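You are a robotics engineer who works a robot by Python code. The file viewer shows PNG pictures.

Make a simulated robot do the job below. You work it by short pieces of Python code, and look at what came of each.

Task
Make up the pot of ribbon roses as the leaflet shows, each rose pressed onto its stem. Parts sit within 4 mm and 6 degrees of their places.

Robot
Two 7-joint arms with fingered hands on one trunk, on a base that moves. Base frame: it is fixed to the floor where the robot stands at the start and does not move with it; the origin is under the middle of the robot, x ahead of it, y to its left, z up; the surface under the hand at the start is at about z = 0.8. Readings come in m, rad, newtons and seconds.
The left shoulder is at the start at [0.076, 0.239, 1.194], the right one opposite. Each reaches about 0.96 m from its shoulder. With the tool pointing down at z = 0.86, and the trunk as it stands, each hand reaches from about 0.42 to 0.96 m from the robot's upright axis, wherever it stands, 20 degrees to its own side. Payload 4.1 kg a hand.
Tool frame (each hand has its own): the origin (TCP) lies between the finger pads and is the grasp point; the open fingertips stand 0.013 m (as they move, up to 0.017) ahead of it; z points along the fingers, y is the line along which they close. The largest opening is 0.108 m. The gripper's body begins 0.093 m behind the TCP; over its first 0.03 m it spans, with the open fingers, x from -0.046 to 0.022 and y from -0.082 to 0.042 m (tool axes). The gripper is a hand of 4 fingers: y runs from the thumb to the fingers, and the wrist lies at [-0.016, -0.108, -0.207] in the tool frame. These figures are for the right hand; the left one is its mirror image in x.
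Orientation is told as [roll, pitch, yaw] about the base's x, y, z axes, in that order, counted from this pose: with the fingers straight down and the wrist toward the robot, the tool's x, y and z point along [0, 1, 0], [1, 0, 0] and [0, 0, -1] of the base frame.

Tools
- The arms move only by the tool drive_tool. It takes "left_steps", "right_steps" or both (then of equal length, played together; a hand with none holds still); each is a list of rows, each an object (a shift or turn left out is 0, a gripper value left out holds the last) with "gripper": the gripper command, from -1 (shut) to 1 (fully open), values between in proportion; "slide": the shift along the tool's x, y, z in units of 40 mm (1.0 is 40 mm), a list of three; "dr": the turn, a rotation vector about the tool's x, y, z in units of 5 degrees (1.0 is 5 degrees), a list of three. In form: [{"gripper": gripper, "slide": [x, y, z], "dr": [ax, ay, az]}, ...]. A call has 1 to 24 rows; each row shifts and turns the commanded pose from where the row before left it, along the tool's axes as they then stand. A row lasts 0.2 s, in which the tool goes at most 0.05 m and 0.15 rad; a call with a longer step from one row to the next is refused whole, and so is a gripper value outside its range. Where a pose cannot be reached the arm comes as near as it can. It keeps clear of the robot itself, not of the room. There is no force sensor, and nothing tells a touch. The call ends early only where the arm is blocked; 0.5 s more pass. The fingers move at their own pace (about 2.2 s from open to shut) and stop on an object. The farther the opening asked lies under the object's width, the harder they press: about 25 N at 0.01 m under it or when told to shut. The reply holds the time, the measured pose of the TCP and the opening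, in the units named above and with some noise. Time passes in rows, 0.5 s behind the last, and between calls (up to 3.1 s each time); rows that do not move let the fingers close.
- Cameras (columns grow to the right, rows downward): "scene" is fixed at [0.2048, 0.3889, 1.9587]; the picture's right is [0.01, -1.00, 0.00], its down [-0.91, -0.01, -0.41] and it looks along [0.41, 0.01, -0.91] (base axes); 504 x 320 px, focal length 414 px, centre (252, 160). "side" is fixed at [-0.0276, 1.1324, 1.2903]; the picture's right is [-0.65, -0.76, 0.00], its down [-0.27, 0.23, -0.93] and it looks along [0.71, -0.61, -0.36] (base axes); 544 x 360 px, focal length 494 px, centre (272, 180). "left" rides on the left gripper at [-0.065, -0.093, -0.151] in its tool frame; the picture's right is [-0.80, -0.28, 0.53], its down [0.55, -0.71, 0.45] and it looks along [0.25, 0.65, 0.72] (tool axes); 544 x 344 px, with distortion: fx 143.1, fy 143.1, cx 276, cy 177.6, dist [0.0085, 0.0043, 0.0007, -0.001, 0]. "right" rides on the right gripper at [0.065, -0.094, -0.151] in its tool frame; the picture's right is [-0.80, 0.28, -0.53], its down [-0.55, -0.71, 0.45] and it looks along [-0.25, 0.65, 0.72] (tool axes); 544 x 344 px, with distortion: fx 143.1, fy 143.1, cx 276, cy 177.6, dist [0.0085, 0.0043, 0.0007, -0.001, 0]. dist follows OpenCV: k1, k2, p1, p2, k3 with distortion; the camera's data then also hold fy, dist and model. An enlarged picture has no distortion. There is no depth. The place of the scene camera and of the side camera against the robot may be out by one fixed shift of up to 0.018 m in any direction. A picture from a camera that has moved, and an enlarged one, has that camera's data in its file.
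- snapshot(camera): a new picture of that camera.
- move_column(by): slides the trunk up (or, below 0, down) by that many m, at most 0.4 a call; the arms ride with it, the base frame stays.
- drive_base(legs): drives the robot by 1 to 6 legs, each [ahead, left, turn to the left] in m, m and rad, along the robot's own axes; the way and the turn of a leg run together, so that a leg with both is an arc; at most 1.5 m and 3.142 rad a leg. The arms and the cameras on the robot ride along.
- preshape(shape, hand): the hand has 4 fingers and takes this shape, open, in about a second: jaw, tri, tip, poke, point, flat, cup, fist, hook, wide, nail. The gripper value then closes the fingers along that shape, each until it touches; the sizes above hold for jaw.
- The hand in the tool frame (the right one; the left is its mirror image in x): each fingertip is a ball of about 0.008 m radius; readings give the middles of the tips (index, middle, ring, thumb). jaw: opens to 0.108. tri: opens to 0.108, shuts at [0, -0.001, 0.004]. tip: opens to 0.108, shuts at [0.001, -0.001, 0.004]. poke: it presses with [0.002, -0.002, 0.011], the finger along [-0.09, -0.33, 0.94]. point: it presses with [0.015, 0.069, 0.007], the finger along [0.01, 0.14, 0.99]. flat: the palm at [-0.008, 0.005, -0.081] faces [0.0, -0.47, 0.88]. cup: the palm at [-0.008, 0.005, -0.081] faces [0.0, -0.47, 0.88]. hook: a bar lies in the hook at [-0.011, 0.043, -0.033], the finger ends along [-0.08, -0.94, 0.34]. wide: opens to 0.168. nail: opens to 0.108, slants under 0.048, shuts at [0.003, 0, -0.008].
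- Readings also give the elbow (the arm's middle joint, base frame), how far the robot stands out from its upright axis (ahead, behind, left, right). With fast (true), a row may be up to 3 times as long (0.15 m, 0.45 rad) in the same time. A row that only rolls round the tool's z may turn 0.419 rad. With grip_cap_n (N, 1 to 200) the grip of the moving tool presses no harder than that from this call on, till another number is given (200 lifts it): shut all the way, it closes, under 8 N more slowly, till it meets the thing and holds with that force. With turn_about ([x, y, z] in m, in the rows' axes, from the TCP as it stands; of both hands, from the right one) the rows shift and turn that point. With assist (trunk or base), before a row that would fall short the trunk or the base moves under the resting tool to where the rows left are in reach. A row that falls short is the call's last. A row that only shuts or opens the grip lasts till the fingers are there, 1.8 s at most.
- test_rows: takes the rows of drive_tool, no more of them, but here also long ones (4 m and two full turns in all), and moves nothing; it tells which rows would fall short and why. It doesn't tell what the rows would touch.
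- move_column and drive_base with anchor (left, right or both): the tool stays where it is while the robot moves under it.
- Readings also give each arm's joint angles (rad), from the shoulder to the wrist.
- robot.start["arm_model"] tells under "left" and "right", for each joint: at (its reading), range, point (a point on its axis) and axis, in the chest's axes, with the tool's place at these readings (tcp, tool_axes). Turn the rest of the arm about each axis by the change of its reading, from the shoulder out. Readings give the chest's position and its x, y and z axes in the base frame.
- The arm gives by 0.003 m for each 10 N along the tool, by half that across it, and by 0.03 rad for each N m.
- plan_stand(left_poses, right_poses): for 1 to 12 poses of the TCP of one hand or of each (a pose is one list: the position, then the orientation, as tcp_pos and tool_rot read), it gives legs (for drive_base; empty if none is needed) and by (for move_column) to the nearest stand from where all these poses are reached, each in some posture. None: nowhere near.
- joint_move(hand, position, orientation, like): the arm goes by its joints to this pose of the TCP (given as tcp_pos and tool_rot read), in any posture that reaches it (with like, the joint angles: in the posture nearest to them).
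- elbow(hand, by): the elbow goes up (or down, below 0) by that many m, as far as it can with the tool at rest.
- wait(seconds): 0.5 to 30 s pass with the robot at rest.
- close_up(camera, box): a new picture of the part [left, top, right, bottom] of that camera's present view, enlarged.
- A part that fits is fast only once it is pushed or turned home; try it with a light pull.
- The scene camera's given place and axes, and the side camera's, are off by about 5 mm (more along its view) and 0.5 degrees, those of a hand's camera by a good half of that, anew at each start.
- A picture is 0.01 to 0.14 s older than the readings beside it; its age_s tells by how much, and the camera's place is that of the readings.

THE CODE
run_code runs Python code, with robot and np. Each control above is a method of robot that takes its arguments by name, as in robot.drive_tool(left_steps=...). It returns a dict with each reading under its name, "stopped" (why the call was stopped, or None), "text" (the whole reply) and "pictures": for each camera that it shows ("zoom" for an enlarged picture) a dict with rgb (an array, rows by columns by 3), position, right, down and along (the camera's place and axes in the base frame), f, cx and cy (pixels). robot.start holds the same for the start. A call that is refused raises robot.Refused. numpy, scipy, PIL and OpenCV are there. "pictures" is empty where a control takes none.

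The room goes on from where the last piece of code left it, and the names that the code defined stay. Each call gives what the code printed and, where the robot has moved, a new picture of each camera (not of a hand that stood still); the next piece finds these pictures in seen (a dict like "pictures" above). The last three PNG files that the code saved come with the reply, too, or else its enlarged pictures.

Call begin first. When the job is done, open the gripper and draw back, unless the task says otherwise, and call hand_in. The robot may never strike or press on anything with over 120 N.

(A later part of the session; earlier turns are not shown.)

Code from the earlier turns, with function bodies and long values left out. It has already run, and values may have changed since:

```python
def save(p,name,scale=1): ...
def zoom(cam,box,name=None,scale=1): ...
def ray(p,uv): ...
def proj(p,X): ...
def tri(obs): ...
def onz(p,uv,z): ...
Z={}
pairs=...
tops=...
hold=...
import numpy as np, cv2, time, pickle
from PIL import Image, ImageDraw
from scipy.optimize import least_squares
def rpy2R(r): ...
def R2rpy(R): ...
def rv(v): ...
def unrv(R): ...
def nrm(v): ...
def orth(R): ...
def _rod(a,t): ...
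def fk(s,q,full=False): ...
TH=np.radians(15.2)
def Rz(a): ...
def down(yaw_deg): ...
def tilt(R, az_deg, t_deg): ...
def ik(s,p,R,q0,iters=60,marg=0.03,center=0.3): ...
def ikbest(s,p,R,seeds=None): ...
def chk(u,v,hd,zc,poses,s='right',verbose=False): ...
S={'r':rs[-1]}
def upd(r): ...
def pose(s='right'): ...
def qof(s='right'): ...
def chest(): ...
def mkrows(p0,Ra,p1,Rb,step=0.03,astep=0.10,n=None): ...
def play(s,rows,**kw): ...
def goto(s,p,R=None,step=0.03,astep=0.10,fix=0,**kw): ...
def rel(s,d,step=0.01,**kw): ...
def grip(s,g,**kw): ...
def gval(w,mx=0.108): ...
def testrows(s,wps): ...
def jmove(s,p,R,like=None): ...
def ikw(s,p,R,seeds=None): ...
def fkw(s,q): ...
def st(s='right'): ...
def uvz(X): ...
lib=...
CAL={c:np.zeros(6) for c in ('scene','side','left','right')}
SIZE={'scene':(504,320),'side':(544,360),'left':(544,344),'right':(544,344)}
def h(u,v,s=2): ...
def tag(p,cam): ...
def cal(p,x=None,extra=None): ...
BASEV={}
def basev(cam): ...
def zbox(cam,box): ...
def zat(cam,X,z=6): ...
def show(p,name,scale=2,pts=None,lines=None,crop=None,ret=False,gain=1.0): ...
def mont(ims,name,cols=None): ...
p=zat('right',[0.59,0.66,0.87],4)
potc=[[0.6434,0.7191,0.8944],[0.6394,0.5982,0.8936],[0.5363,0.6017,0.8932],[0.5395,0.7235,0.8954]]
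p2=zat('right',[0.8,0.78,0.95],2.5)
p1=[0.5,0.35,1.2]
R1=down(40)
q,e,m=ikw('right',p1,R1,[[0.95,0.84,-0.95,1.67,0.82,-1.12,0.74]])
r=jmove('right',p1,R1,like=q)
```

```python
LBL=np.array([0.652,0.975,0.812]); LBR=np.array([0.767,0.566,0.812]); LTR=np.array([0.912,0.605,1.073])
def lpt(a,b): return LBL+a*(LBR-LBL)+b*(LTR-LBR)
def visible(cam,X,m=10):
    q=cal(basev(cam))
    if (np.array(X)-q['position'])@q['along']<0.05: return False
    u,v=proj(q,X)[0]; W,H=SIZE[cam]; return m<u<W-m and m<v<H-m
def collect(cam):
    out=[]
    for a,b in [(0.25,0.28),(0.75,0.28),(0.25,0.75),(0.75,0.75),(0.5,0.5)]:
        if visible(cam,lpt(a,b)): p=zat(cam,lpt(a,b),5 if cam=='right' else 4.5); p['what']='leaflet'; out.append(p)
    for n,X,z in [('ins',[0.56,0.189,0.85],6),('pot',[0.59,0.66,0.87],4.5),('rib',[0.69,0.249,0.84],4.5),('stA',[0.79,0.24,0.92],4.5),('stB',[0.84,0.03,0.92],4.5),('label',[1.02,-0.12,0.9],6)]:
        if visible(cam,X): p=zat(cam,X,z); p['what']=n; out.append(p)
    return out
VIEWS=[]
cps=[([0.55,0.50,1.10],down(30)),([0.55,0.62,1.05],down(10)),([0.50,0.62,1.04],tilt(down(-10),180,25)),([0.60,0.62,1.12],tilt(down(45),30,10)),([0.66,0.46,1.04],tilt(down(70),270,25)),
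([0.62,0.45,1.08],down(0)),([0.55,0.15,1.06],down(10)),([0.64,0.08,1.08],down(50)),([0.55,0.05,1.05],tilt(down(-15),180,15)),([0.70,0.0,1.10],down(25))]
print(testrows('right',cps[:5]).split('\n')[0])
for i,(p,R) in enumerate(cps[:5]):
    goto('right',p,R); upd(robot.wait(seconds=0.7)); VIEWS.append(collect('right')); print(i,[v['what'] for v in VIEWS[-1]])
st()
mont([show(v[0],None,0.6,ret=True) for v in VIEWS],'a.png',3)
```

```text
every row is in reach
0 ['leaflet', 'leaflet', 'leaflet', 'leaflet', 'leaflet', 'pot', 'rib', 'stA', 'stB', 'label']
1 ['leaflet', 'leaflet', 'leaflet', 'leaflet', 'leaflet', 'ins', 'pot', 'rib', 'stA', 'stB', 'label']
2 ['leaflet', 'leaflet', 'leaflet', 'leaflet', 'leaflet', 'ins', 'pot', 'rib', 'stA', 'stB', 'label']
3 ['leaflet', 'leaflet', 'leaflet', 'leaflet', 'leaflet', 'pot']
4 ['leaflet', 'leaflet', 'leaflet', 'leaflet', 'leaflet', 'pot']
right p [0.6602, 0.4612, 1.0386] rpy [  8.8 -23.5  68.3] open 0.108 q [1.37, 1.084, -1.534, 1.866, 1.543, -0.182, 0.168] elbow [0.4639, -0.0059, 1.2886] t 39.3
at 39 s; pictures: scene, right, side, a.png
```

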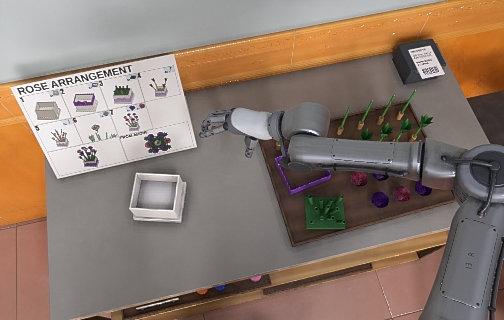

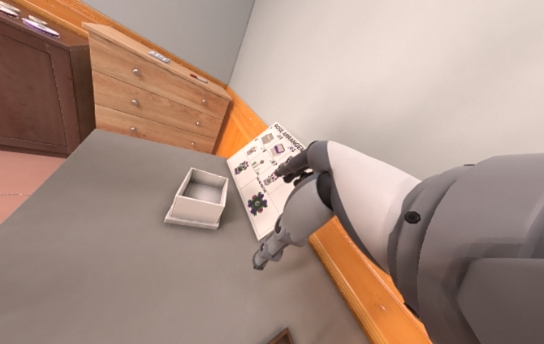

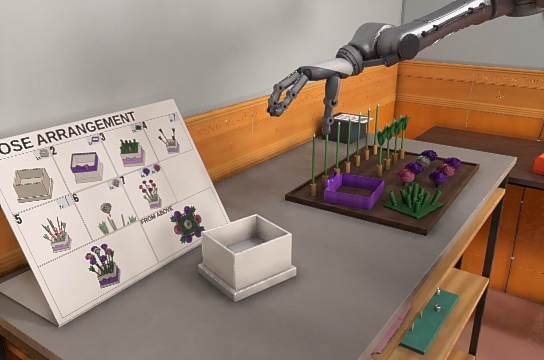

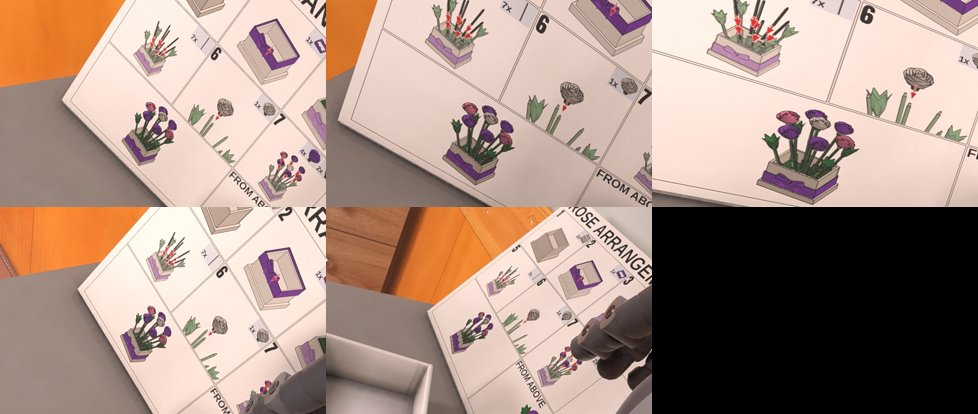

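```python
print(testrows('right',cps[5:]).split('\n')[0])
for i,(p,R) in enumerate(cps[5:]):
    goto('right',p,R); upd(robot.wait(seconds=0.7)); VIEWS.append(collect('right')); print(i,[v['what'] for v in VIEWS[-1]])
goto('right',[0.62,-0.2,1.13],down(10)); st()
VS=collect('scene'); VD=collect('side'); print([v['what'] for v in VS],[v['what'] for v in VD])
ims=[]
for V in VIEWS:
    for v in V:
        if v['what']=='ins': ims.append(show(v,None,0.6,ret=True))
mont(ims,'a.png',3)
```

```text
every row is in reach
0 ['leaflet', 'leaflet', 'leaflet', 'leaflet', 'ins', 'pot', 'rib', 'stA', 'stB', 'label']
1 ['leaflet', 'ins', 'pot', 'rib', 'stA', 'stB', 'label']
2 ['leaflet', 'leaflet', 'leaflet', 'leaflet', 'leaflet', 'ins', 'pot', 'rib', 'stA', 'stB', 'label']
3 ['ins', 'rib', 'stA', 'stB', 'label']
4 ['leaflet', 'ins', 'rib', 'stA', 'stB', 'label']
right p [0.6221, -0.1997, 1.1319] rpy [-0.3 -0.2 10. ] open 0.108 q [-0.588, 1.632, 0.693, 1.677, 1.614, -1.045, 0.101] elbow [0.1757, -0.2244, 1.2898] t 58.9
['leaflet', 'leaflet', 'leaflet', 'leaflet', 'leaflet', 'ins', 'pot', 'rib', 'stA', 'stB', 'label'] ['leaflet', 'leaflet', 'leaflet', 'leaflet', 'leaflet', 'ins', 'pot', 'rib', 'stA', 'stB', 'label']
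at 59 s; pictures: scene, right, side, a.png
```

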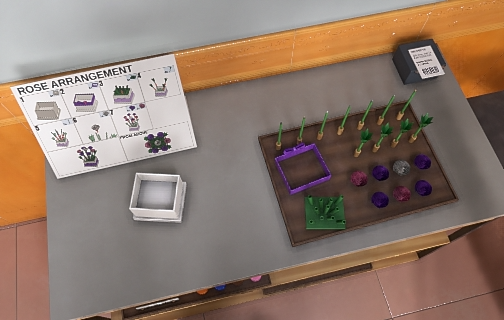

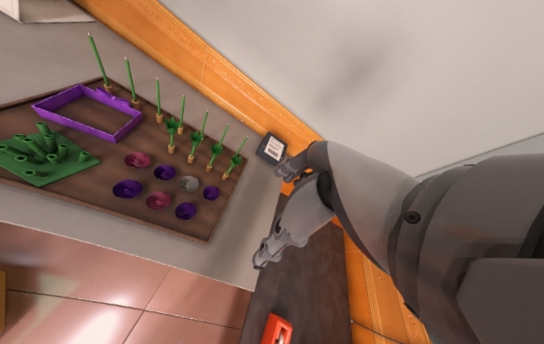

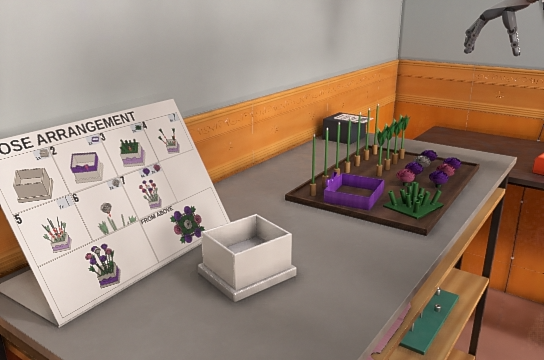

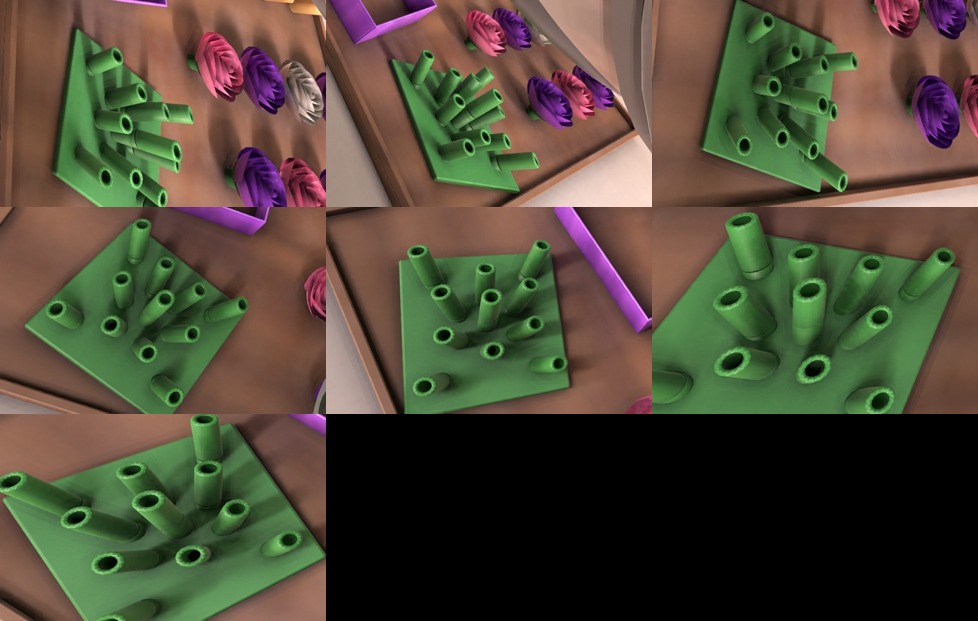

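```python
lib=r'''
def gray(p): return cv2.cvtColor(np.asarray(p['rgb']).astype(np.uint8),cv2.COLOR_RGB2GRAY).astype(np.float32)
def sample(img,uv,border=0):
    uv=np.asarray(uv,np.float32)
    return cv2.remap(img,uv[...,0]-.5,uv[...,1]-.5,cv2.INTER_CUBIC,borderMode=cv2.BORDER_CONSTANT,borderValue=border)
def rectify(p,O,e1,e2,n1,n2,res,img=None):
    a,b=np.meshgrid(np.arange(n1)*res,np.arange(n2)*res)
    X=O+a[...,None]*e1+b[...,None]*e2
    uv=proj(cal(p),X.reshape(-1,3)).reshape(n2,n1,2)
    H,W=p['rgb'].shape[:2]
    ok=(uv[...,0]>2)&(uv[...,0]<W-2)&(uv[...,1]>2)&(uv[...,1]<H-2)
    return sample(gray(p) if img is None else img,uv),ok
def subpix(C):
    j,i=np.unravel_index(np.argmax(C),C.shape)
    if i==0 or j==0 or i==C.shape[1]-1 or j==C.shape[0]-1: return None
    dx=(C[j,i-1]-C[j,i+1])/(2*(C[j,i-1]-2*C[j,i]+C[j,i+1])); dy=(C[j-1,i]-C[j+1,i])/(2*(C[j-1,i]-2*C[j,i]+C[j+1,i]))
    return i+dx,j+dy,C[j,i]
'''
open('lib5.py','w').write(lib); exec(lib)
e1=nrm(LBR-LBL); up=LTR-LBR; up=nrm(up-(up@e1)*e1); e2=-up; res=0.0005
LO=LBL+up*0.32-e1*0.01; N1,N2=900,680
def ref_from(V):
    acc=np.zeros((N2,N1),np.float32); w=np.zeros((N2,N1),np.float32)
    for p in V:
        if p['what']=='leaflet':
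            g,ok=rectify(p,LO,e1,e2,N1,N2,res); wt=cv2.distanceTransform(ok.astype(np.uint8),cv2.DIST_L2,3)**2; acc+=g*wt; w+=wt
    return acc/np.maximum(w,1e-6),w>0
REF,ROK=ref_from(VS)
mask=np.zeros((N2,N1),np.uint8); mask[60:630,45:850]=1
cs=cv2.goodFeaturesToTrack(cv2.GaussianBlur(REF,(0,0),1.5),90,0.01,30,mask=mask*ROK.astype(np.uint8),blockSize=15)[:,0].round().astype(int)
print(len(cs))
def matchleaf(V,sr=40):
    g,ok=ref_from(V)
    if not ok.any(): return []
    g=cv2.GaussianBlur(g,(0,0),1.2); Rf=cv2.GaussianBlur(REF,(0,0),1.2); out=[]; w=20
    gp=cv2.copyMakeBorder(g,100,100,100,100,cv2.BORDER_CONSTANT); 
    for k,(x,y) in enumerate(cs):
        T=Rf[y-w:y+w+1,x-w:x+w+1]
        C=cv2.matchTemplate(gp[y+100-w-sr:y+100+w+sr+1,x+100-w-sr:x+100+w+sr+1],T,cv2.TM_CCOEFF_NORMED)
        s=subpix(C)
        if s is None or s[2]<0.88: continue
        xx,yy=x+s[0]-sr,y+s[1]-sr
        i,j=int(xx),int(yy)
        if i-w<0 or j-w<0 or not ok[j-w:j+w,i-w:i+w].all(): continue
        X=LO+xx*res*e1+yy*res*e2; p=[v for v in V if v['what']=='leaflet'][0]
        out.append((('L',k),p,proj(cal(p),X)[0]))
    return out
GROUPS=VIEWS+[VS,VD]
OBS=[]
for gi,V in enumerate(GROUPS):
    o=matchleaf(V); print(gi,len(o)); OBS+=[(gi,)+x for x in o]
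Image.fromarray(np.clip(REF,0,255).astype(np.uint8)).save('a.png')
```

```text
90
0 87
1 83
2 81
3 61
4 68
5 51
6 10
7 80
8 0
9 11
10 90
11 77
at 59 s; pictures: a.png
```

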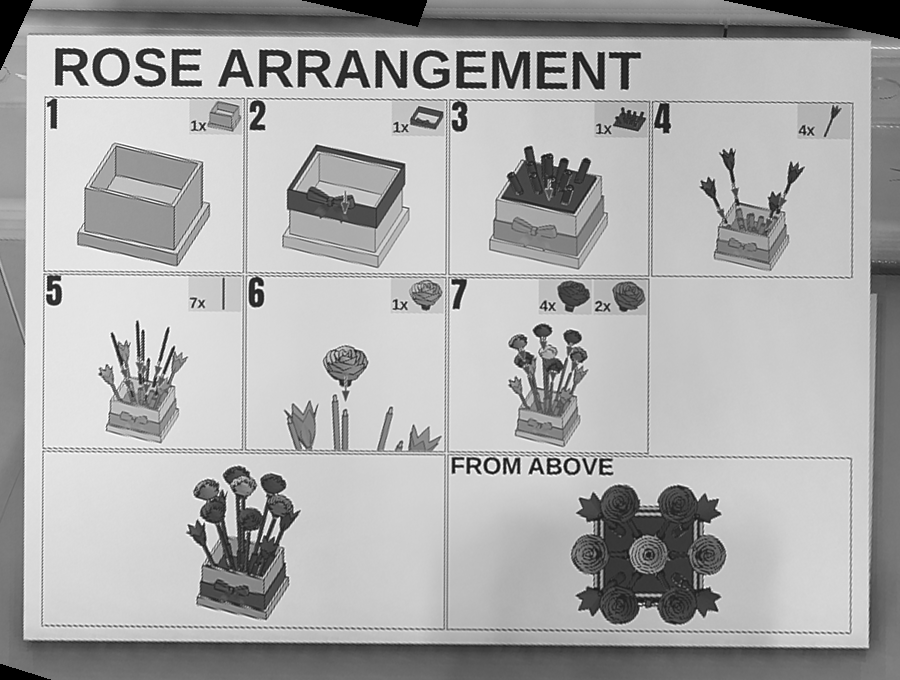

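```python
lib=r'''
def tri(obs,raw=False):
    A=np.zeros((3,3)); b=np.zeros(3); rr=[]
    for p,uv in obs:
        o,d=ray(p if raw else cal(p),uv); M=np.eye(3)-np.outer(d,d); A+=M; b+=M@o; rr.append((o,M))
    X=np.linalg.solve(A,b)
    return X,np.array([np.linalg.norm(M@(X-o)) for o,M in rr])*1000
def bundle(OBS,cams,sig=0.00015,verbose=True):
    from collections import Counter
    cnt=Counter(o[1] for o in OBS); O=[o for o in OBS if cnt[o[1]]>=3]
    pid={k:i for i,k in enumerate(sorted({o[1] for o in O},key=str))}
    gs=sorted({o[0] for o in O}); rep={g:[o[2] for o in O if o[0]==g][0] for g in gs}
    hg=[g for g in gs if 'tool' in rep[g]]
    gi=np.array([gs.index(o[0]) for o in O]); pi=np.array([pid[o[1]] for o in O])
    dc=np.array([[(o[3][0]-o[2]['cx'])/o[2]['f'],(o[3][1]-o[2]['cy'])/o[2]['f'],1] for o in O]); dc/=np.linalg.norm(dc,axis=1)[:,None]
    def solve(x):
        Pos=[];Rs=[]
        for g in gs:
            p=rep[g]; c=p['cam']; xc=x[6*cams.index(c):6*cams.index(c)+6] if c in cams else CAL[c]
            ex=x[6*len(cams)+6*hg.index(g):][:6] if g in hg else None
            q=cal(p,xc,ex); Pos.append(q['position']); Rs.append(np.array([q['right'],q['down'],q['along']]).T)
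        o=np.array(Pos)[gi]; d=np.einsum('nij,nj->ni',np.array(Rs)[gi],dc)
        M=np.eye(3)-d[:,:,None]*d[:,None,:]
        A=np.zeros((len(pid),3,3)); b=np.zeros((len(pid),3)); np.add.at(A,pi,M*wt[:,None,None]**2); np.add.at(b,pi,np.einsum('nij,nj->ni',M,o)*wt[:,None]**2)
        X=np.linalg.solve(A,b[...,None])[...,0]
        return X,np.einsum('nij,nj->ni',M,X[pi]-o)
    pri=np.concatenate([[.015]*3+[.01]*3 if c in('scene','side') else [.004]*3+[.006]*3 for c in cams]+[[.0004]*3+[.002]*3 for g in hg])
    def f(x): return np.r_[(solve(x)[1]*wt[:,None]).ravel()/sig,x/pri]
    x=np.concatenate([CAL[c] for c in cams]+[np.zeros(6) for g in hg]); wt=np.ones(len(O))
    for it in range(4):
        x=least_squares(f,x,x_scale=pri,max_nfev=8).x
        e=np.linalg.norm(solve(x)[1],axis=1); wt=1/np.sqrt(1+(e/(3*sig))**2)
    X,r=solve(x); e=np.linalg.norm(r,axis=1)
    for i,c in enumerate(cams): CAL[c]=x[6*i:6*i+6].copy(); print(c,(CAL[c]*1000).round(2))
    EX={g:x[6*len(cams)+6*i:][:6] for i,g in enumerate(hg)}
    if verbose:
        for i,g in enumerate(gs): print(g,(gi==i).sum(),'med mm',round(np.median(e[gi==i])*1000,3),(EX[g]*1000).round(1) if g in EX else '')
    return {k:X[i] for k,i in pid.items()},EX
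'''
open('lib6.py','w').write(lib); exec(lib)
PTS,EX=bundle(OBS,['scene','side','right'])
```

```text
scene [  3.64   4.72 -15.04   1.4   -1.52  -1.96]
side [-2.1   4.82 -6.99  2.45  2.23 -2.5 ]
right [ 0.85 -0.6  -3.85  1.58  0.59 -1.34]
0 87 med mm 0.032 [ 0.4  0.6  0.  -1.6 -0.4 -0. ]
1 83 med mm 0.052 [-0.2 -0.5 -1.   0.6 -0.1 -0.4]
2 81 med mm 0.046 [-0.1  0.5  0.4  0.5 -0.4  1.6]
3 61 med mm 0.032 [ 0.1 -0.4  0.7  1.2 -1.4 -0.4]
4 65 med mm 0.052 [-0.2 -0.1 -0.2 -0.3 -0.7  0.9]
5 51 med mm 0.043 [-0.  -0.2  0.  -0.   0.5 -0.2]
6 10 med mm 0.025 [-0.  -0.1 -0.1 -1.1  1.7 -1.1]
7 80 med mm 0.038 [-0.   0.3  0.2  0.7  1.2  1.4]
9 11 med mm 0.036 [ 0.1 -0.1  0.   0.1 -1.  -1.5]
10 87 med mm 0.055 
11 77 med mm 0.042
at 59 s; pictures: none, as the robot has not moved
```

```python
for k,c in [('sc_ins','scene'),('sc_rib','scene'),('sd_ins','side'),('sc_ros','scene'),('sd_st','side'),('sc_pot','scene'),('sd_pot','side'),('sc_st','scene')]: Z[k]=tag(Z[k],c)
for g,V in enumerate(VIEWS):
    for v in V: v['extra']=EX.get(g)
TUB={}
for k,(a,b) in pairs.items():
    X,e=tri([(Z['sc_ins'],h(*a)),(Z['sd_ins'],h(*b))]); TUB[k]=X; print(k,X,e.round(2))
lib=r'''
def basis(a):
    a=nrm(a); u=nrm(np.cross(a,[0,0,1.]) if abs(a[2])<0.9 else np.cross([0,1.,0],a)); return u,np.cross(a,u)
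def circ(c,a,r,n=40):
    u,v=basis(a); t=np.linspace(0,2*np.pi,n+1); return np.array(c)+r*(np.cos(t)[:,None]*u+np.sin(t)[:,None]*v)
def ringfit(p,c,a,r=0.0033,sr=0.004,res=0.0001,img=None):
    u,v=basis(a); n=int((r+sr+0.0012)/res); 
    g,ok=rectify(p,np.array(c)-n*res*(u+v),u,v,2*n+1,2*n+1,res,img)
    if not ok[n//3:-n//3,n//3:-n//3].all(): return None
    g=cv2.GaussianBlur(np.log(np.maximum(g,0)+15),(0,0),2.0); gx=cv2.Sobel(g,cv2.CV_32F,1,0)/8; gy=cv2.Sobel(g,cv2.CV_32F,0,1)/8
    m=int(sr/res); acc=np.zeros((2*m+1,2*m+1),np.float32); N=48
    for t in np.arange(N)*2*np.pi/N:
        cx,cy=n+r/res*np.cos(t),n+r/res*np.sin(t)
        G=cv2.getRectSubPix(gx,(2*m+1,2*m+1),(cx,cy))*np.cos(t)+cv2.getRectSubPix(gy,(2*m+1,2*m+1),(cx,cy))*np.sin(t)
        acc+=np.sign(G)*np.sqrt(np.abs(G))/N
    s=subpix(acc)
    if s is None: return None
    X=np.array(c)+(s[0]-m)*res*u+(s[1]-m)*res*v
    return proj(cal(p),X)[0],s[2],X
'''
open('lib7.py','w').write(lib); exec(lib)
C0=TUB['C']
def tubeaxis(k,t_h=15,t_c=20):
    if k=='C': return np.array([0,0,1.])
    d=TUB[k]-C0; d[2]=0; d=nrm(d); t=np.radians(t_h if k[0]=='h' else t_c); return d*np.sin(t)+[0,0,np.cos(t)]
for r_ in (0.0028,0.003,0.0032,0.0034,0.0036,0.0038):
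    v=[v for v in VIEWS[8] if v['what']=='ins'][0]
    print(r_,np.mean([ringfit(v,TUB[k],tubeaxis(k),r_)[1] for k in ['C','hL','hR','hNL','hNR']]))
show(v,'a.png',2,lines=[circ(TUB[k],tubeaxis(k),0.0033) for k in TUB])
```

```text
FL [0.5952 0.2383 0.8461] [0.14 0.14]
FR [0.5973 0.1496 0.8454] [1.25 1.25]
NL [0.5232 0.2373 0.8457] [0.12 0.12]
NR [0.524  0.148  0.8461] [0.04 0.04]
C [0.56   0.193  0.8665] [0.01 0.01]
hL [0.5594 0.2221 0.846 ] [0.1 0.1]
hR [0.56   0.1643 0.8464] [0.11 0.11]
hFL [0.5845 0.2079 0.8462] [0.17 0.17]
hFR [0.5849 0.179  0.8459] [0.09 0.09]
hNL [0.5342 0.2075 0.8461] [0.18 0.18]
hNR [0.5346 0.1782 0.8465] [0.27 0.27]
0.0028 0.26719755
0.003 0.32044196
0.0032 0.3954668
0.0034 0.370673
0.0036 0.2976411
0.0038 0.26386696
at 59 s; pictures: a.png
```

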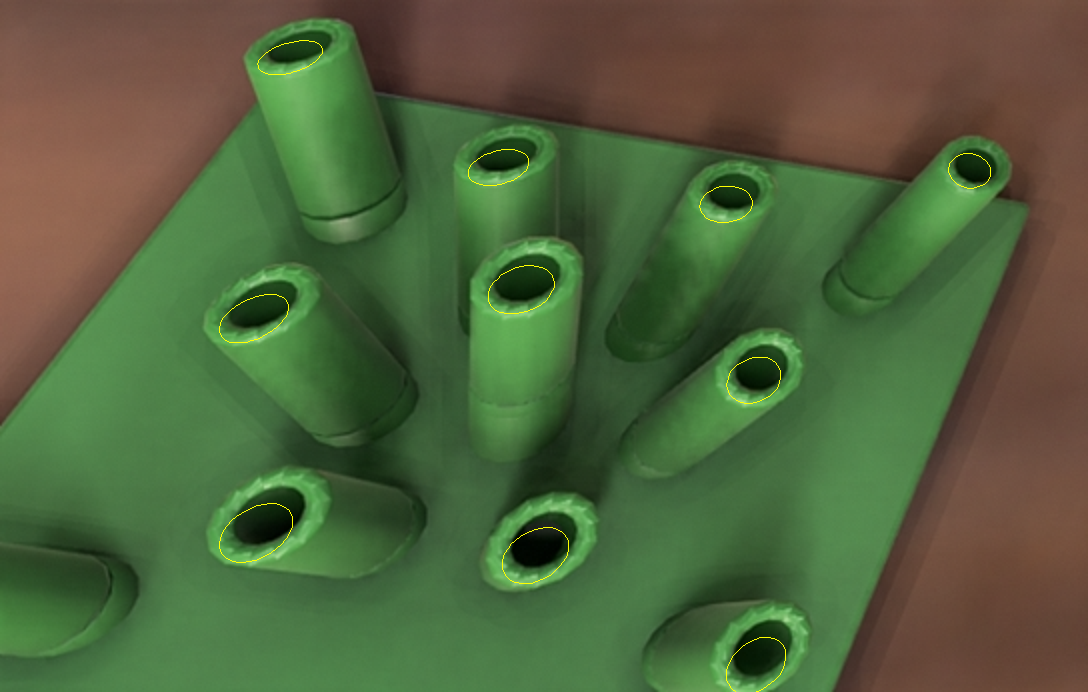

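```python
OB2=[]
for gi,V in enumerate(GROUPS):
    for v in V:
        if v['what']=='ins':
            for k in TUB:
                a=tubeaxis(k); d=nrm(cal(v)['position']-TUB[k])
                if d@a<0.45: continue
                s=ringfit(v,TUB[k],a,0.00325,sr=0.003)
                if s and s[1]>0.2: OB2.append((gi,('T',k),v,s[0]))
print(len(OB2))
PTS,EX=bundle(OBS+OB2,['scene','side','right'])
for g,V in enumerate(VIEWS):
    for v in V: v['extra']=EX.get(g)
for k in TUB:
    TUB[k]=PTS[('T',k)]; print(k,TUB[k],((TUB[k]-PTS[('T','C')])*1000).round(2), tri([(o[2],o[3]) for o in OB2 if o[1]==('T',k)])[1].round(2))
```

```text
76
scene [  4.75   3.56 -16.34   1.55  -1.59  -0.25]
side [-2.21  2.5  -7.71  2.47  1.59 -0.9 ]
right [ 0.16 -0.62 -3.8   1.46  0.42 -2.49]
0 87 med mm 0.032 [ 0.4  0.6 -0.  -1.8 -0.4  0. ]
1 89 med mm 0.047 [-0.2 -0.6 -1.2  0.6 -0.5 -0.4]
2 87 med mm 0.039 [ 0.2  0.6  0.6  0.5 -0.3  1. ]
3 61 med mm 0.033 [-0.1 -0.5  0.6  0.7 -1.2 -0.2]
4 65 med mm 0.051 [-0.4 -0.2 -0.1 -0.4 -0.4  1.4]
5 62 med mm 0.045 [ 0.2  0.   0.2 -0.4  0.6 -0.4]
6 21 med mm 0.028 [-0.4 -0.  -0.2 -0.5  1.4 -2.2]
7 91 med mm 0.042 [0.3 0.6 0.1 0.6 0.9 1.6]
8 9 med mm 0.044 [-0.4  0.1  0.2  1.   1.4  1. ]
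9 19 med mm 0.033 [ 0.5 -0.4 -0.   0.6 -2.6 -0.9]
10 98 med mm 0.052 
11 80 med mm 0.044 
FL [0.5963 0.2382 0.8457] [ 35.46  45.21 -20.66] [0.07 0.03 0.09 0.06 0.05 0.03 0.13]
FR [0.5973 0.1487 0.8457] [ 36.54 -44.23 -20.63] [0.06 0.02 0.05 0.1  0.03 0.05]
NL [0.5242 0.2372 0.8458] [-36.61  44.28 -20.58] [0.04 0.03 0.07 0.07 0.05 0.01 0.02]
NR [0.5253 0.1477 0.8459] [-35.51 -45.23 -20.44] [0.02 0.03 0.   0.04]
C [0.5608 0.1929 0.8664] [0. 0. 0.] [0.01 0.04 0.04 0.02 0.02 0.04 0.04 0.01]
hL [0.5604 0.2221 0.8459] [ -0.38  29.12 -20.41] [0.03 0.04 0.05 0.05 0.04 0.06 0.02 0.01 0.03]
hR [0.5611 0.1638 0.8461] [  0.31 -29.12 -20.28] [0.02 0.02 0.08 0.03 0.07 0.03]
hFL [0.5859 0.2078 0.8459] [ 25.06  14.89 -20.43] [0.05 0.02 0.07 0.03 0.02 0.03 0.04 0.1 ]
hFR [0.5862 0.1787 0.8459] [ 25.4  -14.21 -20.42] [0.06 0.01 0.04 0.04 0.01 0.03]
hNL [0.5354 0.2072 0.846 ] [-25.45  14.23 -20.36] [0.07 0.03 0.04 0.03 0.07 0.07 0.06 0.02 0.05]
hNR [0.5357 0.178  0.846 ] [-25.1  -14.93 -20.31] [0.05 0.03 0.04 0.07 0.01 0.02]
at 59 s; pictures: none, as the robot has not moved
```

```python
lib=r'''
def logim(p):
    if 'lg' not in p: p['lg']=cv2.GaussianBlur(np.log(np.asarray(p['rgb']).astype(np.float32)+12),(0,0),0.7)
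    return p['lg']
def samp(img,uv):
    from scipy.ndimage import map_coordinates
    uv=np.asarray(uv); c=[uv[...,1]-.5,uv[...,0]-.5]
    if img.ndim==2: return map_coordinates(img,c,order=1,mode='nearest')
    return np.stack([map_coordinates(img[...,k],c,order=1,mode='nearest') for k in range(img.shape[2])],-1)
def edgescore(p,A,B,n=30,q=None):
    q=q or cal(p); uv=proj(q,np.linspace(A,B,n)); t=nrm(uv[-1]-uv[0]); nn=np.array([-t[1],t[0]])
    H,W=p['rgb'].shape[:2]; ok=(uv[:,0]>2)&(uv[:,0]<W-2)&(uv[:,1]>2)&(uv[:,1]<H-2)
    L=logim(p); g=np.linalg.norm(samp(L,uv+nn*.7)-samp(L,uv-nn*.7),axis=1)
    return np.sum(np.sqrt(g)*ok)/n
def sil(p,A,B,r,q=None):
    q=q or cal(p); n=nrm(np.cross(np.array(B)-A,np.array(A)-q['position'])); return [(A+s*r*n,B+s*r*n) for s in(1,-1)]
def rect(c,yaw,a,b):
    R=rv([0,0,yaw]); return np.array([np.array(c)+R@[sx*a/2,sy*b/2,0] for sx,sy in[(1,1),(1,-1),(-1,-1),(-1,1),(1,1)]])
'''
open('lib8.py','w').write(lib); exec(lib)
C0=TUB['C']; IV=[v for V in GROUPS for v in V if v['what']=='ins']; IQ=[cal(v) for v in IV]
from scipy.optimize import minimize
def tscore(k,tl,daz,r):
    d=TUB[k]-C0; az=np.arctan2(d[1],d[0])+np.radians(daz); t=np.radians(tl); a=np.array([np.cos(az)*np.sin(t),np.sin(az)*np.sin(t),np.cos(t)])
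    return sum(edgescore(v,A,B,20,q) for v,q in zip(IV,IQ) for A,B in sil(v,TUB[k]-0.002*a,TUB[k]-0.03*a,r,q))
for k in TUB:
    if k=='C': continue
    t0_=max(np.arange(10,28,1.),key=lambda t:tscore(k,t,0,0.0057))
    s=minimize(lambda x:-tscore(k,x[0],x[1],x[2]/1000),[t0_,0,5.7],method='Nelder-Mead',options=dict(initial_simplex=np.array([t0_,0,5.7])+np.vstack([np.zeros(3),np.diag([1,3,.2])]),xatol=.02,fatol=1e-3))
    print(k,s.x.round(2))
```

```text
FL [21.31  0.12  5.73]
FR [20.99 -0.85  5.69]
NL [21.2  -0.09  5.77]
NR [20.61 -0.25  5.77]
hL [17.21 -0.59  5.75]
hR [17.24  1.01  5.72]
hFL [17.1   0.75  5.74]
hFR [17.22  0.99  5.75]
hNL [17.16 -0.35  5.81]
hNR [17.11  2.48  5.72]
at 59 s; pictures: none, as the robot has not moved
```

```python
def rectscore(VV,c,yaw,a,b,edges=(0,1,2,3)):
    P=rect(c,yaw,a,b); return sum(edgescore(v,P[i]+(P[i+1]-P[i])*.06,P[i]+(P[i+1]-P[i])*.94,40,q) for v,q in VV for i in edges)
def fitrect(VV,x0,free=(0,1,2,3,4,5),st=0.6):
    x0=np.array(x0,float); sc_=np.array([1e-3,1e-3,1e-3,0.01,1e-3,1e-3]); free=list(free)
    def full(y): x=x0.copy(); x[free]+=y*sc_[free]; return x
    def f(y): x=full(y); return -rectscore(VV,x[:3],x[3],x[4],x[5])
    y=np.zeros(len(free))
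    for k in range(2): y=minimize(f,y,method='Nelder-Mead',options=dict(initial_simplex=y+np.vstack([np.zeros(len(y)),np.eye(len(y))*st]),xatol=.02,fatol=1e-3)).x
    return full(y)
def vv(what): return [(v,cal(v)) for V in GROUPS for v in V if v['what']==what]
for k,(a,b) in {'pFL':((291,79),(246,186)),'pFR':((732,101),(622,64)),'pNL':((223,443),(473,341)),'pNR':((686,466),(863,198)),'baseNL':((260,540),(474,606)),'baseNLb':((268,560),(474,664))}.items():
    print(k,*tri([(Z['sc_pot'],h(*a)),(Z['sd_pot'],h(*b))]))
RB={}
for k,(a,b) in {'rFL':((166,194),(322,563)),'rFR':((583,39),(431,461)),'rNR':((761,376),(695,502)),'rNL':((331,542),(605,612)),'rNLb':((325,584),(600,690))}.items():
    RB[k],e=tri([(Z['sc_rib'],h(*a)),(Z['sd_st'],h(*b))]); print(k,RB[k],e)
for k,(a,b) in {'cFL':((236,145),(101,480)),'cNL':((255,521),(513,628)),'cNR':((727,521),(830,470)),'cNLb':((257,531),(513,652))}.items():
    print(k,*tri([(Z['sc_ins'],h(*a)),(Z['sd_ins'],h(*b))]))
STEM=[];HOLD=[]
for a,b in tops: X,e=tri([(Z['sc_st'],h(*a)),(Z['sd_st'],h(*b))]); STEM.append(X); print('top',X,e)
for a,b in hold: X,e=tri([(Z['sc_st'],h(*a)),(Z['sd_st'],h(*b))]); HOLD.append(X); print('hold',X,e)
LH=[]
for a,b in [((552,485),(665,408)),((662,458),(715,371)),((773,428),(762,337)),((883,401),(807,305))]: X,e=tri([(Z['sc_st'],h(*a)),(Z['sd_st'],h(*b))]); LH.append(X); print('leafhold',X,e)
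cr=np.mean([RB[k] for k in ('rFL','rFR','rNR','rNL')],0)
RIB=fitrect(vv('rib'),[*cr,np.radians(23),0.110,0.128]); print('ribbon top',RIB,np.degrees(RIB[3]))
v=[v for v in VIEWS[7] if v['what']=='rib'][0]; show(v,'a.png',2,lines=[rect(RIB[:3],*RIB[3:])])
```

```text
pFL [0.6459 0.7208 0.883 ] [0.3216 0.3216]
pFR [0.6412 0.6001 0.8825] [0.2924 0.2924]
pNL [0.5421 0.725  0.8839] [0.307 0.307]
pNR [0.5383 0.6036 0.8821] [0.0369 0.0369]
baseNL [0.5354 0.732  0.8172] [0.2919 0.2919]
baseNLb [0.534  0.7336 0.8021] [0.2942 0.2942]
rFL [0.7158 0.3325 0.8384] [0.2476 0.2476]
rFR [0.7655 0.2155 0.8375] [0.1634 0.1634]
rNR [0.664  0.1725 0.8382] [0.2942 0.2942]
rNL [0.6146 0.2898 0.8391] [0.255 0.255]
rNLb [0.6144 0.2889 0.8076] [0.1021 0.1021]
cFL [0.6066 0.2477 0.8116] [0.1555 0.1555]
cNL [0.5139 0.247  0.8129] [0.385 0.385]
cNR [0.5156 0.1375 0.8125] [0.2459 0.2459]
cNLb [0.5134 0.2462 0.8078] [0.0672 0.0672]
top [0.7649 0.3221 0.9632] [0.3071 0.3071]
top [0.7837 0.2589 0.9631] [0.3845 0.3845]
top [0.8016 0.1958 0.9633] [0.0979 0.0979]
top [0.8205 0.1324 0.963 ] [0.2201 0.2201]
top [0.8386 0.0687 0.9626] [0.2796 0.2796]
top [0.8567 0.0056 0.9629] [0.0751 0.0751]
top [ 0.875  -0.0579  0.9625] [0.0497 0.0497]
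hold [0.7652 0.3219 0.8368] [0.0991 0.0991]
hold [0.783  0.259  0.8369] [0.0378 0.0378]
hold [0.8018 0.1954 0.8369] [0.1761 0.1761]
hold [0.8205 0.1323 0.8364] [0.1 0.1]
hold [0.8383 0.0691 0.8369] [0.1791 0.1791]
hold [0.8569 0.0057 0.8367] [0.1174 0.1174]
hold [ 0.8754 -0.0575  0.8364] [0.3481 0.3481]
leafhold [0.7453 0.0871 0.8368] [0.2212 0.2212]
leafhold [0.761  0.0308 0.8372] [0.0176 0.0176]
leafhold [ 0.7786 -0.0273  0.8367] [0.2989 0.2989]
leafhold [ 0.7949 -0.085   0.8365] [0.2033 0.2033]
ribbon top [0.6906 0.253  0.8386 0.4037 0.1093 0.1274] 23.132027617485356
at 59 s; pictures: a.png
```

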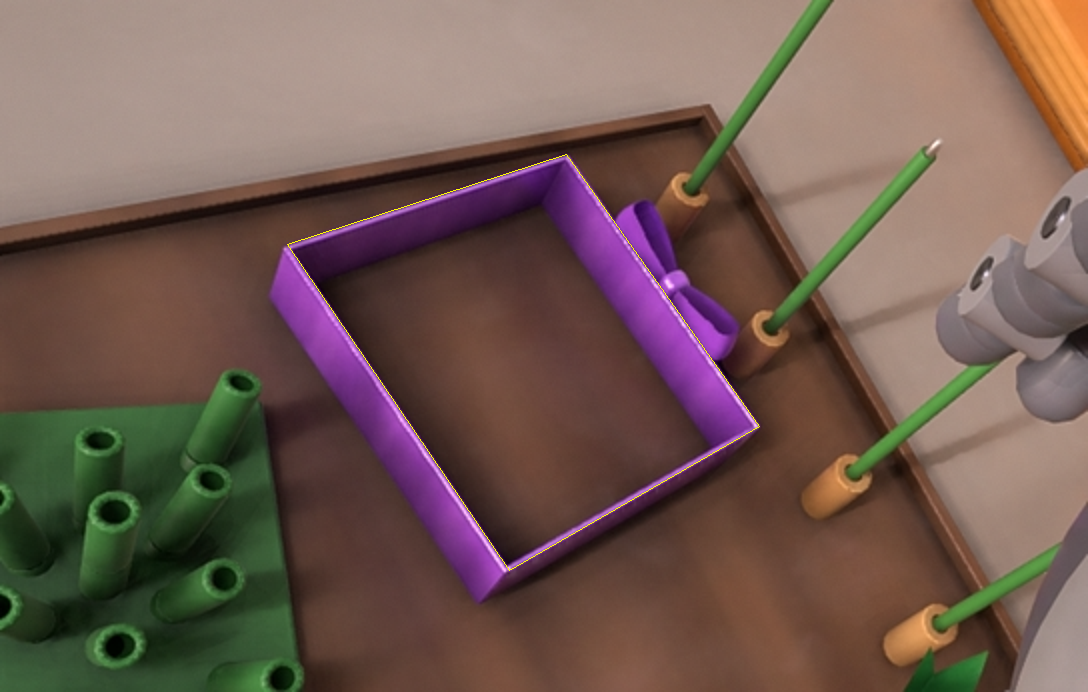

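```python
PV=vv('pot')
POT=fitrect(PV,[0.5919,0.6624,0.8825,np.radians(-2),0.1045,0.1225]); print('pot outer',POT,np.degrees(POT[3]))
POTI=fitrect(PV,[*POT[:4],0.097,0.115]); print('pot inner',POTI,np.degrees(POTI[3]))
for z in np.arange(0.825,0.85,0.001): print(round(z,3),round(rectscore(PV,[*POTI[:2],z],POTI[3],POTI[4],POTI[5]),2),end='; ')
PLT=fitrect([(v,q) for v,q in zip(IV,IQ)],[*C0[:2],0.8125,np.radians(0.68),0.093,0.110]); print('\nplate',PLT,np.degrees(PLT[3]))
ims=[]
for v in ([v for v in VIEWS[1] if v['what']=='pot'][0],[v for v in VD if v['what']=='pot'][0]):
    ims.append(show(v,None,1.5,lines=[rect(POT[:3],*POT[3:]),(rect(POTI[:3],*POTI[3:]),(255,0,0)),(rect([*POTI[:2],0.838],*POTI[3:]),(0,255,255))],ret=True))
ims[0].save('a.png'); ims[1].save('b.png')
```

```text
pot outer [ 0.5914  0.6632  0.8829 -0.0458  0.1059  0.1217] -2.6257510870241165
pot inner [ 0.5915  0.6654  0.8829 -0.0463  0.0959  0.1172] -2.6504941826133535
0.825 7.58; 0.826 7.63; 0.827 7.73; 0.828 7.9; 0.829 7.59; 0.83 8.08; 0.831 8.15; 0.832 8.23; 0.833 8.38; 0.834 8.61; 0.835 9.02; 0.836 9.44; 0.837 9.55; 0.838 9.58; 0.839 9.79; 0.84 10.74; 0.841 10.21; 0.842 9.4; 0.843 8.85; 0.844 8.52; 0.845 8.43; 0.846 8.38; 0.847 8.32; 0.848 8.24; 0.849 8.08; 0.85 7.87; 
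plate [0.5609 0.193  0.812  0.0134 0.094  0.1097] 0.7700865485322909
at 59 s; pictures: a.png, b.png
```

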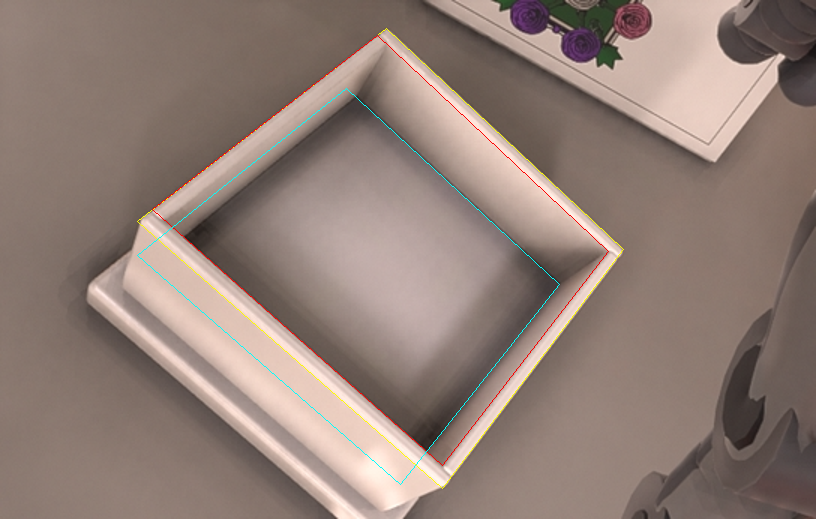

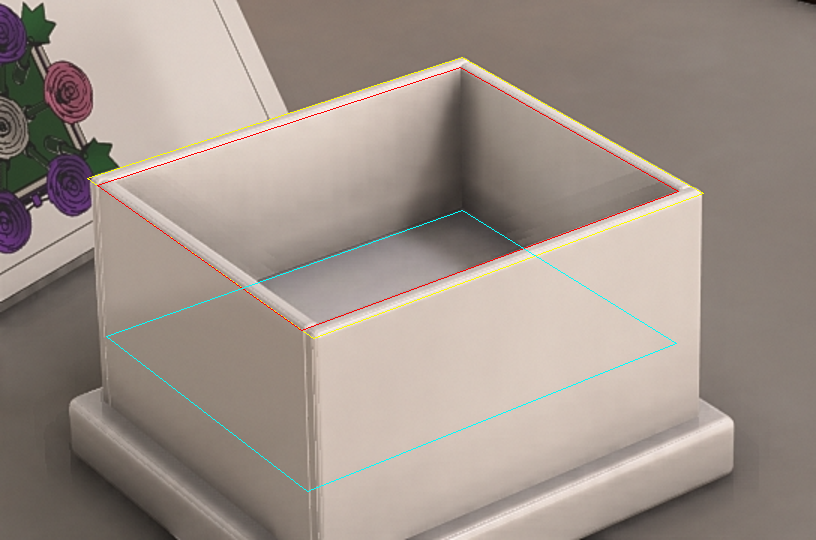

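```python
POTF=fitrect(PV,[*POT[:2],0.840,POT[3],0.097,0.113]); print('floor',POTF,np.degrees(POTF[3]))
goto('right',[0.55,0.45,1.10],down(-20))
FT={}; ims=[]; ims2=[]
for shp,gs in [('wide',[1,0.75,0.5,0.3]),('tri',[1,0.3,0,-0.3,-0.6,-0.8,-1]),('tip',[1,0,-0.6,-0.8,-1])]:
    upd(robot.preshape(shape=shp,hand='right'))
    for g in gs:
        r=grip('right',g,grip_cap_n=10); FT[(shp,g)]=np.array(r['right_fingertips']); print(shp,g,r['right_opening'],(FT[(shp,g)]*1000).round(1).tolist())
        if g==-0.8:
            p,R=pose(); ims.append(show(zat('side',p+[0,0,0.05],4),None,1,ret=True)); ims2.append(show(zat('right',p,3),None,1,pts=[p+R@[0,0,z] for z in (0,0.05,0.1,0.14)],ret=True))
mont(ims+ims2,'a.png',2); st()
```

```text
floor [ 0.5916  0.6633  0.8382 -0.0463  0.097   0.1128] -2.649939229807973
wide 1 0.168 [[8.3, 90.9, -18.9], [-10.0, 90.7, -19.0], [-27.8, 91.3, -22.8], [-10.6, -90.1, -16.4]]
wide 0.75 0.1474 [[9.1, 80.9, -9.6], [-9.8, 81.3, -8.5], [-28.5, 82.0, -13.5], [-10.0, -80.4, -6.5]]
wide 0.5 0.1267 [[8.2, 68.4, -1.4], [-10.9, 70.1, -1.3], [-27.7, 72.1, -5.4], [-8.1, -66.5, -2.3]]
wide 0.3 0.106 [[9.0, 61.8, 3.1], [-10.3, 63.6, 3.5], [-27.3, 63.5, -0.1], [-8.3, -61.5, 2.2]]
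tri 1 0.103 [[9.6, 62.2, 4.4], [-10.4, 61.9, 4.0], [-27.3, -7.3, -59.1], [-7.3, -61.1, 1.9]]
tri 0.3 0.0686 [[9.1, 41.7, 3.3], [-11.3, 42.8, 4.2], [-27.7, -8.3, -58.8], [-4.1, -42.0, 2.1]]
tri 0 0.0531 [[9.4, 34.2, 4.4], [-10.6, 33.5, 3.8], [-27.6, -7.3, -59.6], [-3.0, -33.7, 3.5]]
tri -0.3 0.0373 [[9.1, 25.8, 5.0], [-9.6, 26.2, 4.2], [-27.6, -7.3, -59.6], [-2.6, -27.7, 2.8]]
tri -0.6 0.0194 [[9.6, 17.2, 5.7], [-9.4, 16.4, 3.7], [-27.6, -7.3, -59.6], [-0.3, -17.5, 2.8]]
tri -0.8 0.0101 [[8.6, 12.7, 3.6], [-8.8, 12.6, 4.7], [-27.6, -7.3, -59.6], [-0.2, -12.2, 2.9]]
tri -1 0.0001 [[9.5, 4.0, 4.0], [-9.4, 4.1, 3.9], [-27.6, -7.3, -59.6], [1.3, -6.9, 4.4]]
tip 1 0.1024 [[0.1, 56.0, 5.5], [-10.1, -4.1, -51.1], [-27.6, -7.3, -59.6], [-6.7, -61.5, 2.9]]
tip 0 0.0546 [[-0.3, 34.0, 4.6], [-10.1, -4.1, -51.1], [-27.6, -7.3, -59.6], [-2.8, -35.6, 3.3]]
tip -0.6 0.02 [[1.2, 17.5, 3.8], [-10.1, -4.1, -51.1], [-27.6, -7.3, -59.6], [-0.7, -18.6, 3.2]]
tip -0.8 0.0105 [[1.1, 12.5, 4.5], [-9.2, -4.2, -51.1], [-27.6, -7.3, -59.6], [0.3, -12.8, 2.5]]
tip -1 0.0 [[2.6, 5.8, 3.9], [-9.3, -4.5, -52.9], [-27.1, -7.5, -62.3], [0.9, -6.0, 3.5]]
right p [0.5494, 0.4488, 1.0985] rpy [  0.    0.4 -19.8] open 0.0 q [1.696, 0.785, -1.508, 2.192, 1.237, -1.766, 2.36] elbow [0.4928, 0.1334, 1.3622] t 87.8
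at 88 s; pictures: scene, right, side, a.png
```

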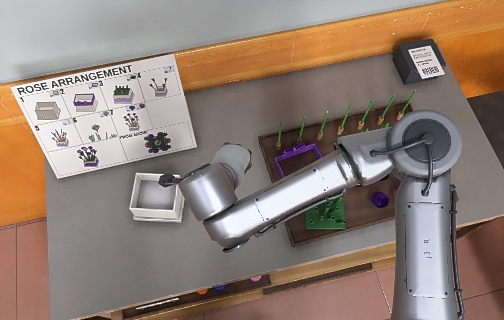

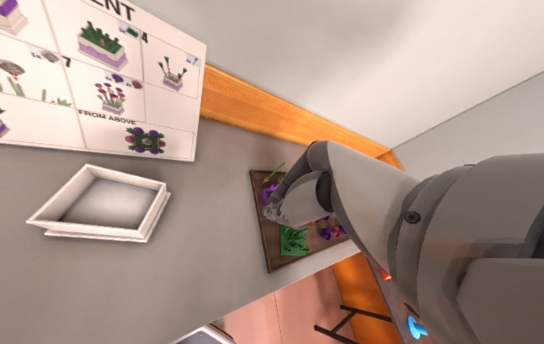

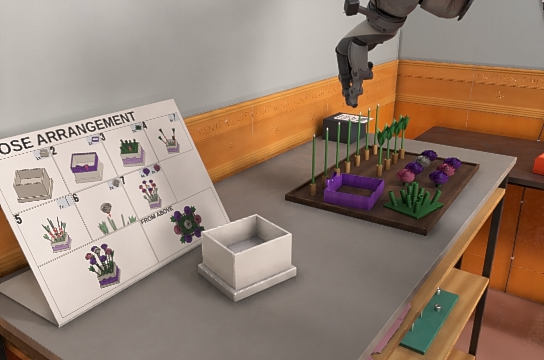

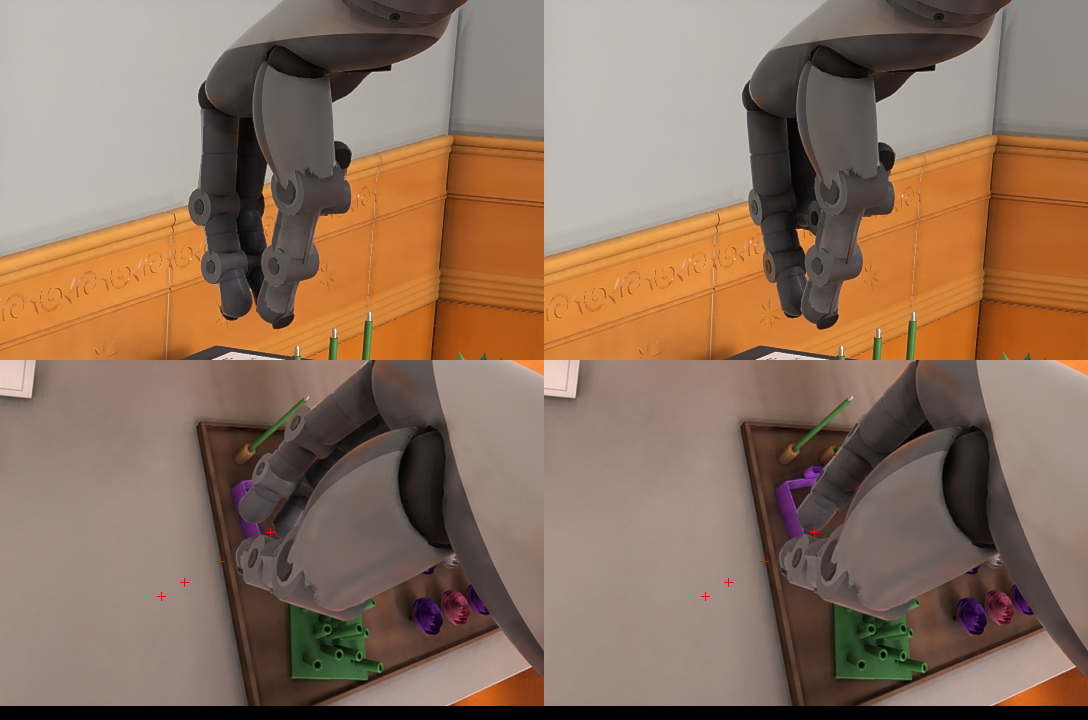

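```python
POT=np.array([0.5915,0.6633,0.8829,np.radians(-2.64),0.1055,0.1217])
goto('right',[0.55,0.50,1.03],down(43))
upd(robot.preshape(shape='wide',hand='right')); r=grip('right',0.52); print(r['right_opening'],r['right_fingertips'])
p,R=pose()
def T(pts): return [p+R@np.array(x) for x in pts]
L=[T([[0,s*0.061,0.0],[0,s*0.061,-0.045],[0,0,-0.045]]) for s in (1,-1)]
show(zat('side',p+[0,0,0.05],4),'a.png',1.5,lines=L,pts=T(r['right_fingertips']))
```

```text
0.1286 [[0.0091, 0.071, -0.0018], [-0.0108, 0.0709, -0.0023], [-0.0266, 0.0721, -0.0054], [-0.0087, -0.0715, -0.0041]]
at 94 s; pictures: scene, right, side, a.png
```

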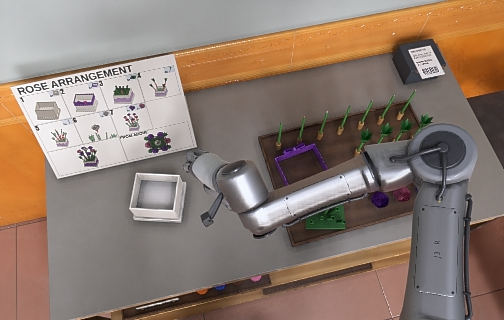

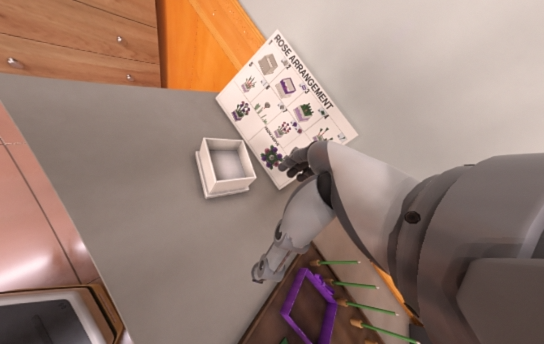

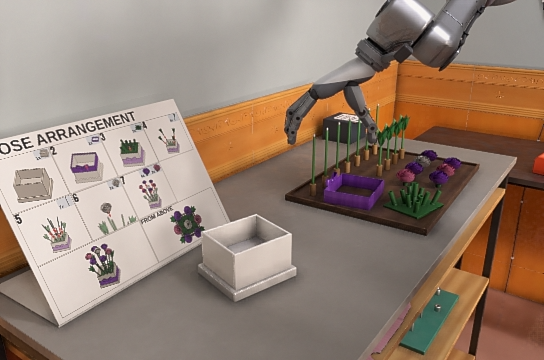

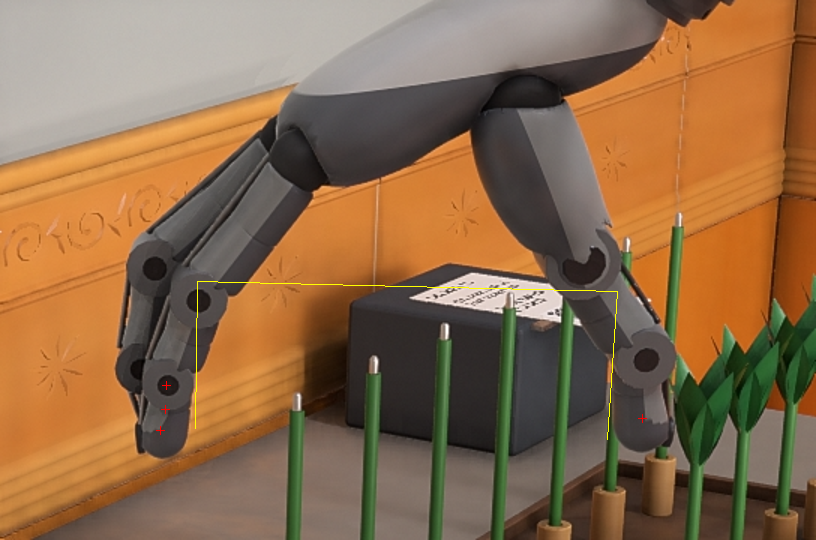

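```python
yr=np.degrees(RIB[3])-90
wps=[([0.62,0.36,1.08],down(0)),([RIB[0],RIB[1],1.05],down(yr)),([RIB[0],RIB[1],0.828],down(yr))]
t=testrows('right',wps); print(t)
if t.startswith('every'):
    grip('right',0.8)
    goto('right',*wps[0]); goto('right',*wps[1]); goto('right',[RIB[0],RIB[1],0.90],down(yr),step=0.02,fix=1); st()
    p,R=pose(); show(zat('side',p+[0,0,0.02],3),'a.png',1.5)
```

```text
every row is in reach
right fingertips at the last pose, as now bent (base frame): [[0.729, 0.192, 0.829], [0.711, 0.184, 0.829], [0.696, 0.177, 0.832], [0.656, 0.315, 0.831]]
right p [0.6895, 0.2532, 0.9006] rpy [  0.1   0.  -66.9] open 0.1512 q [1.328, 0.869, -1.663, 1.717, 1.129, -1.669, 2.646] elbow [0.4913, 0.06, 1.24] t 102.4
at 102 s; pictures: scene, right, side, a.png
```

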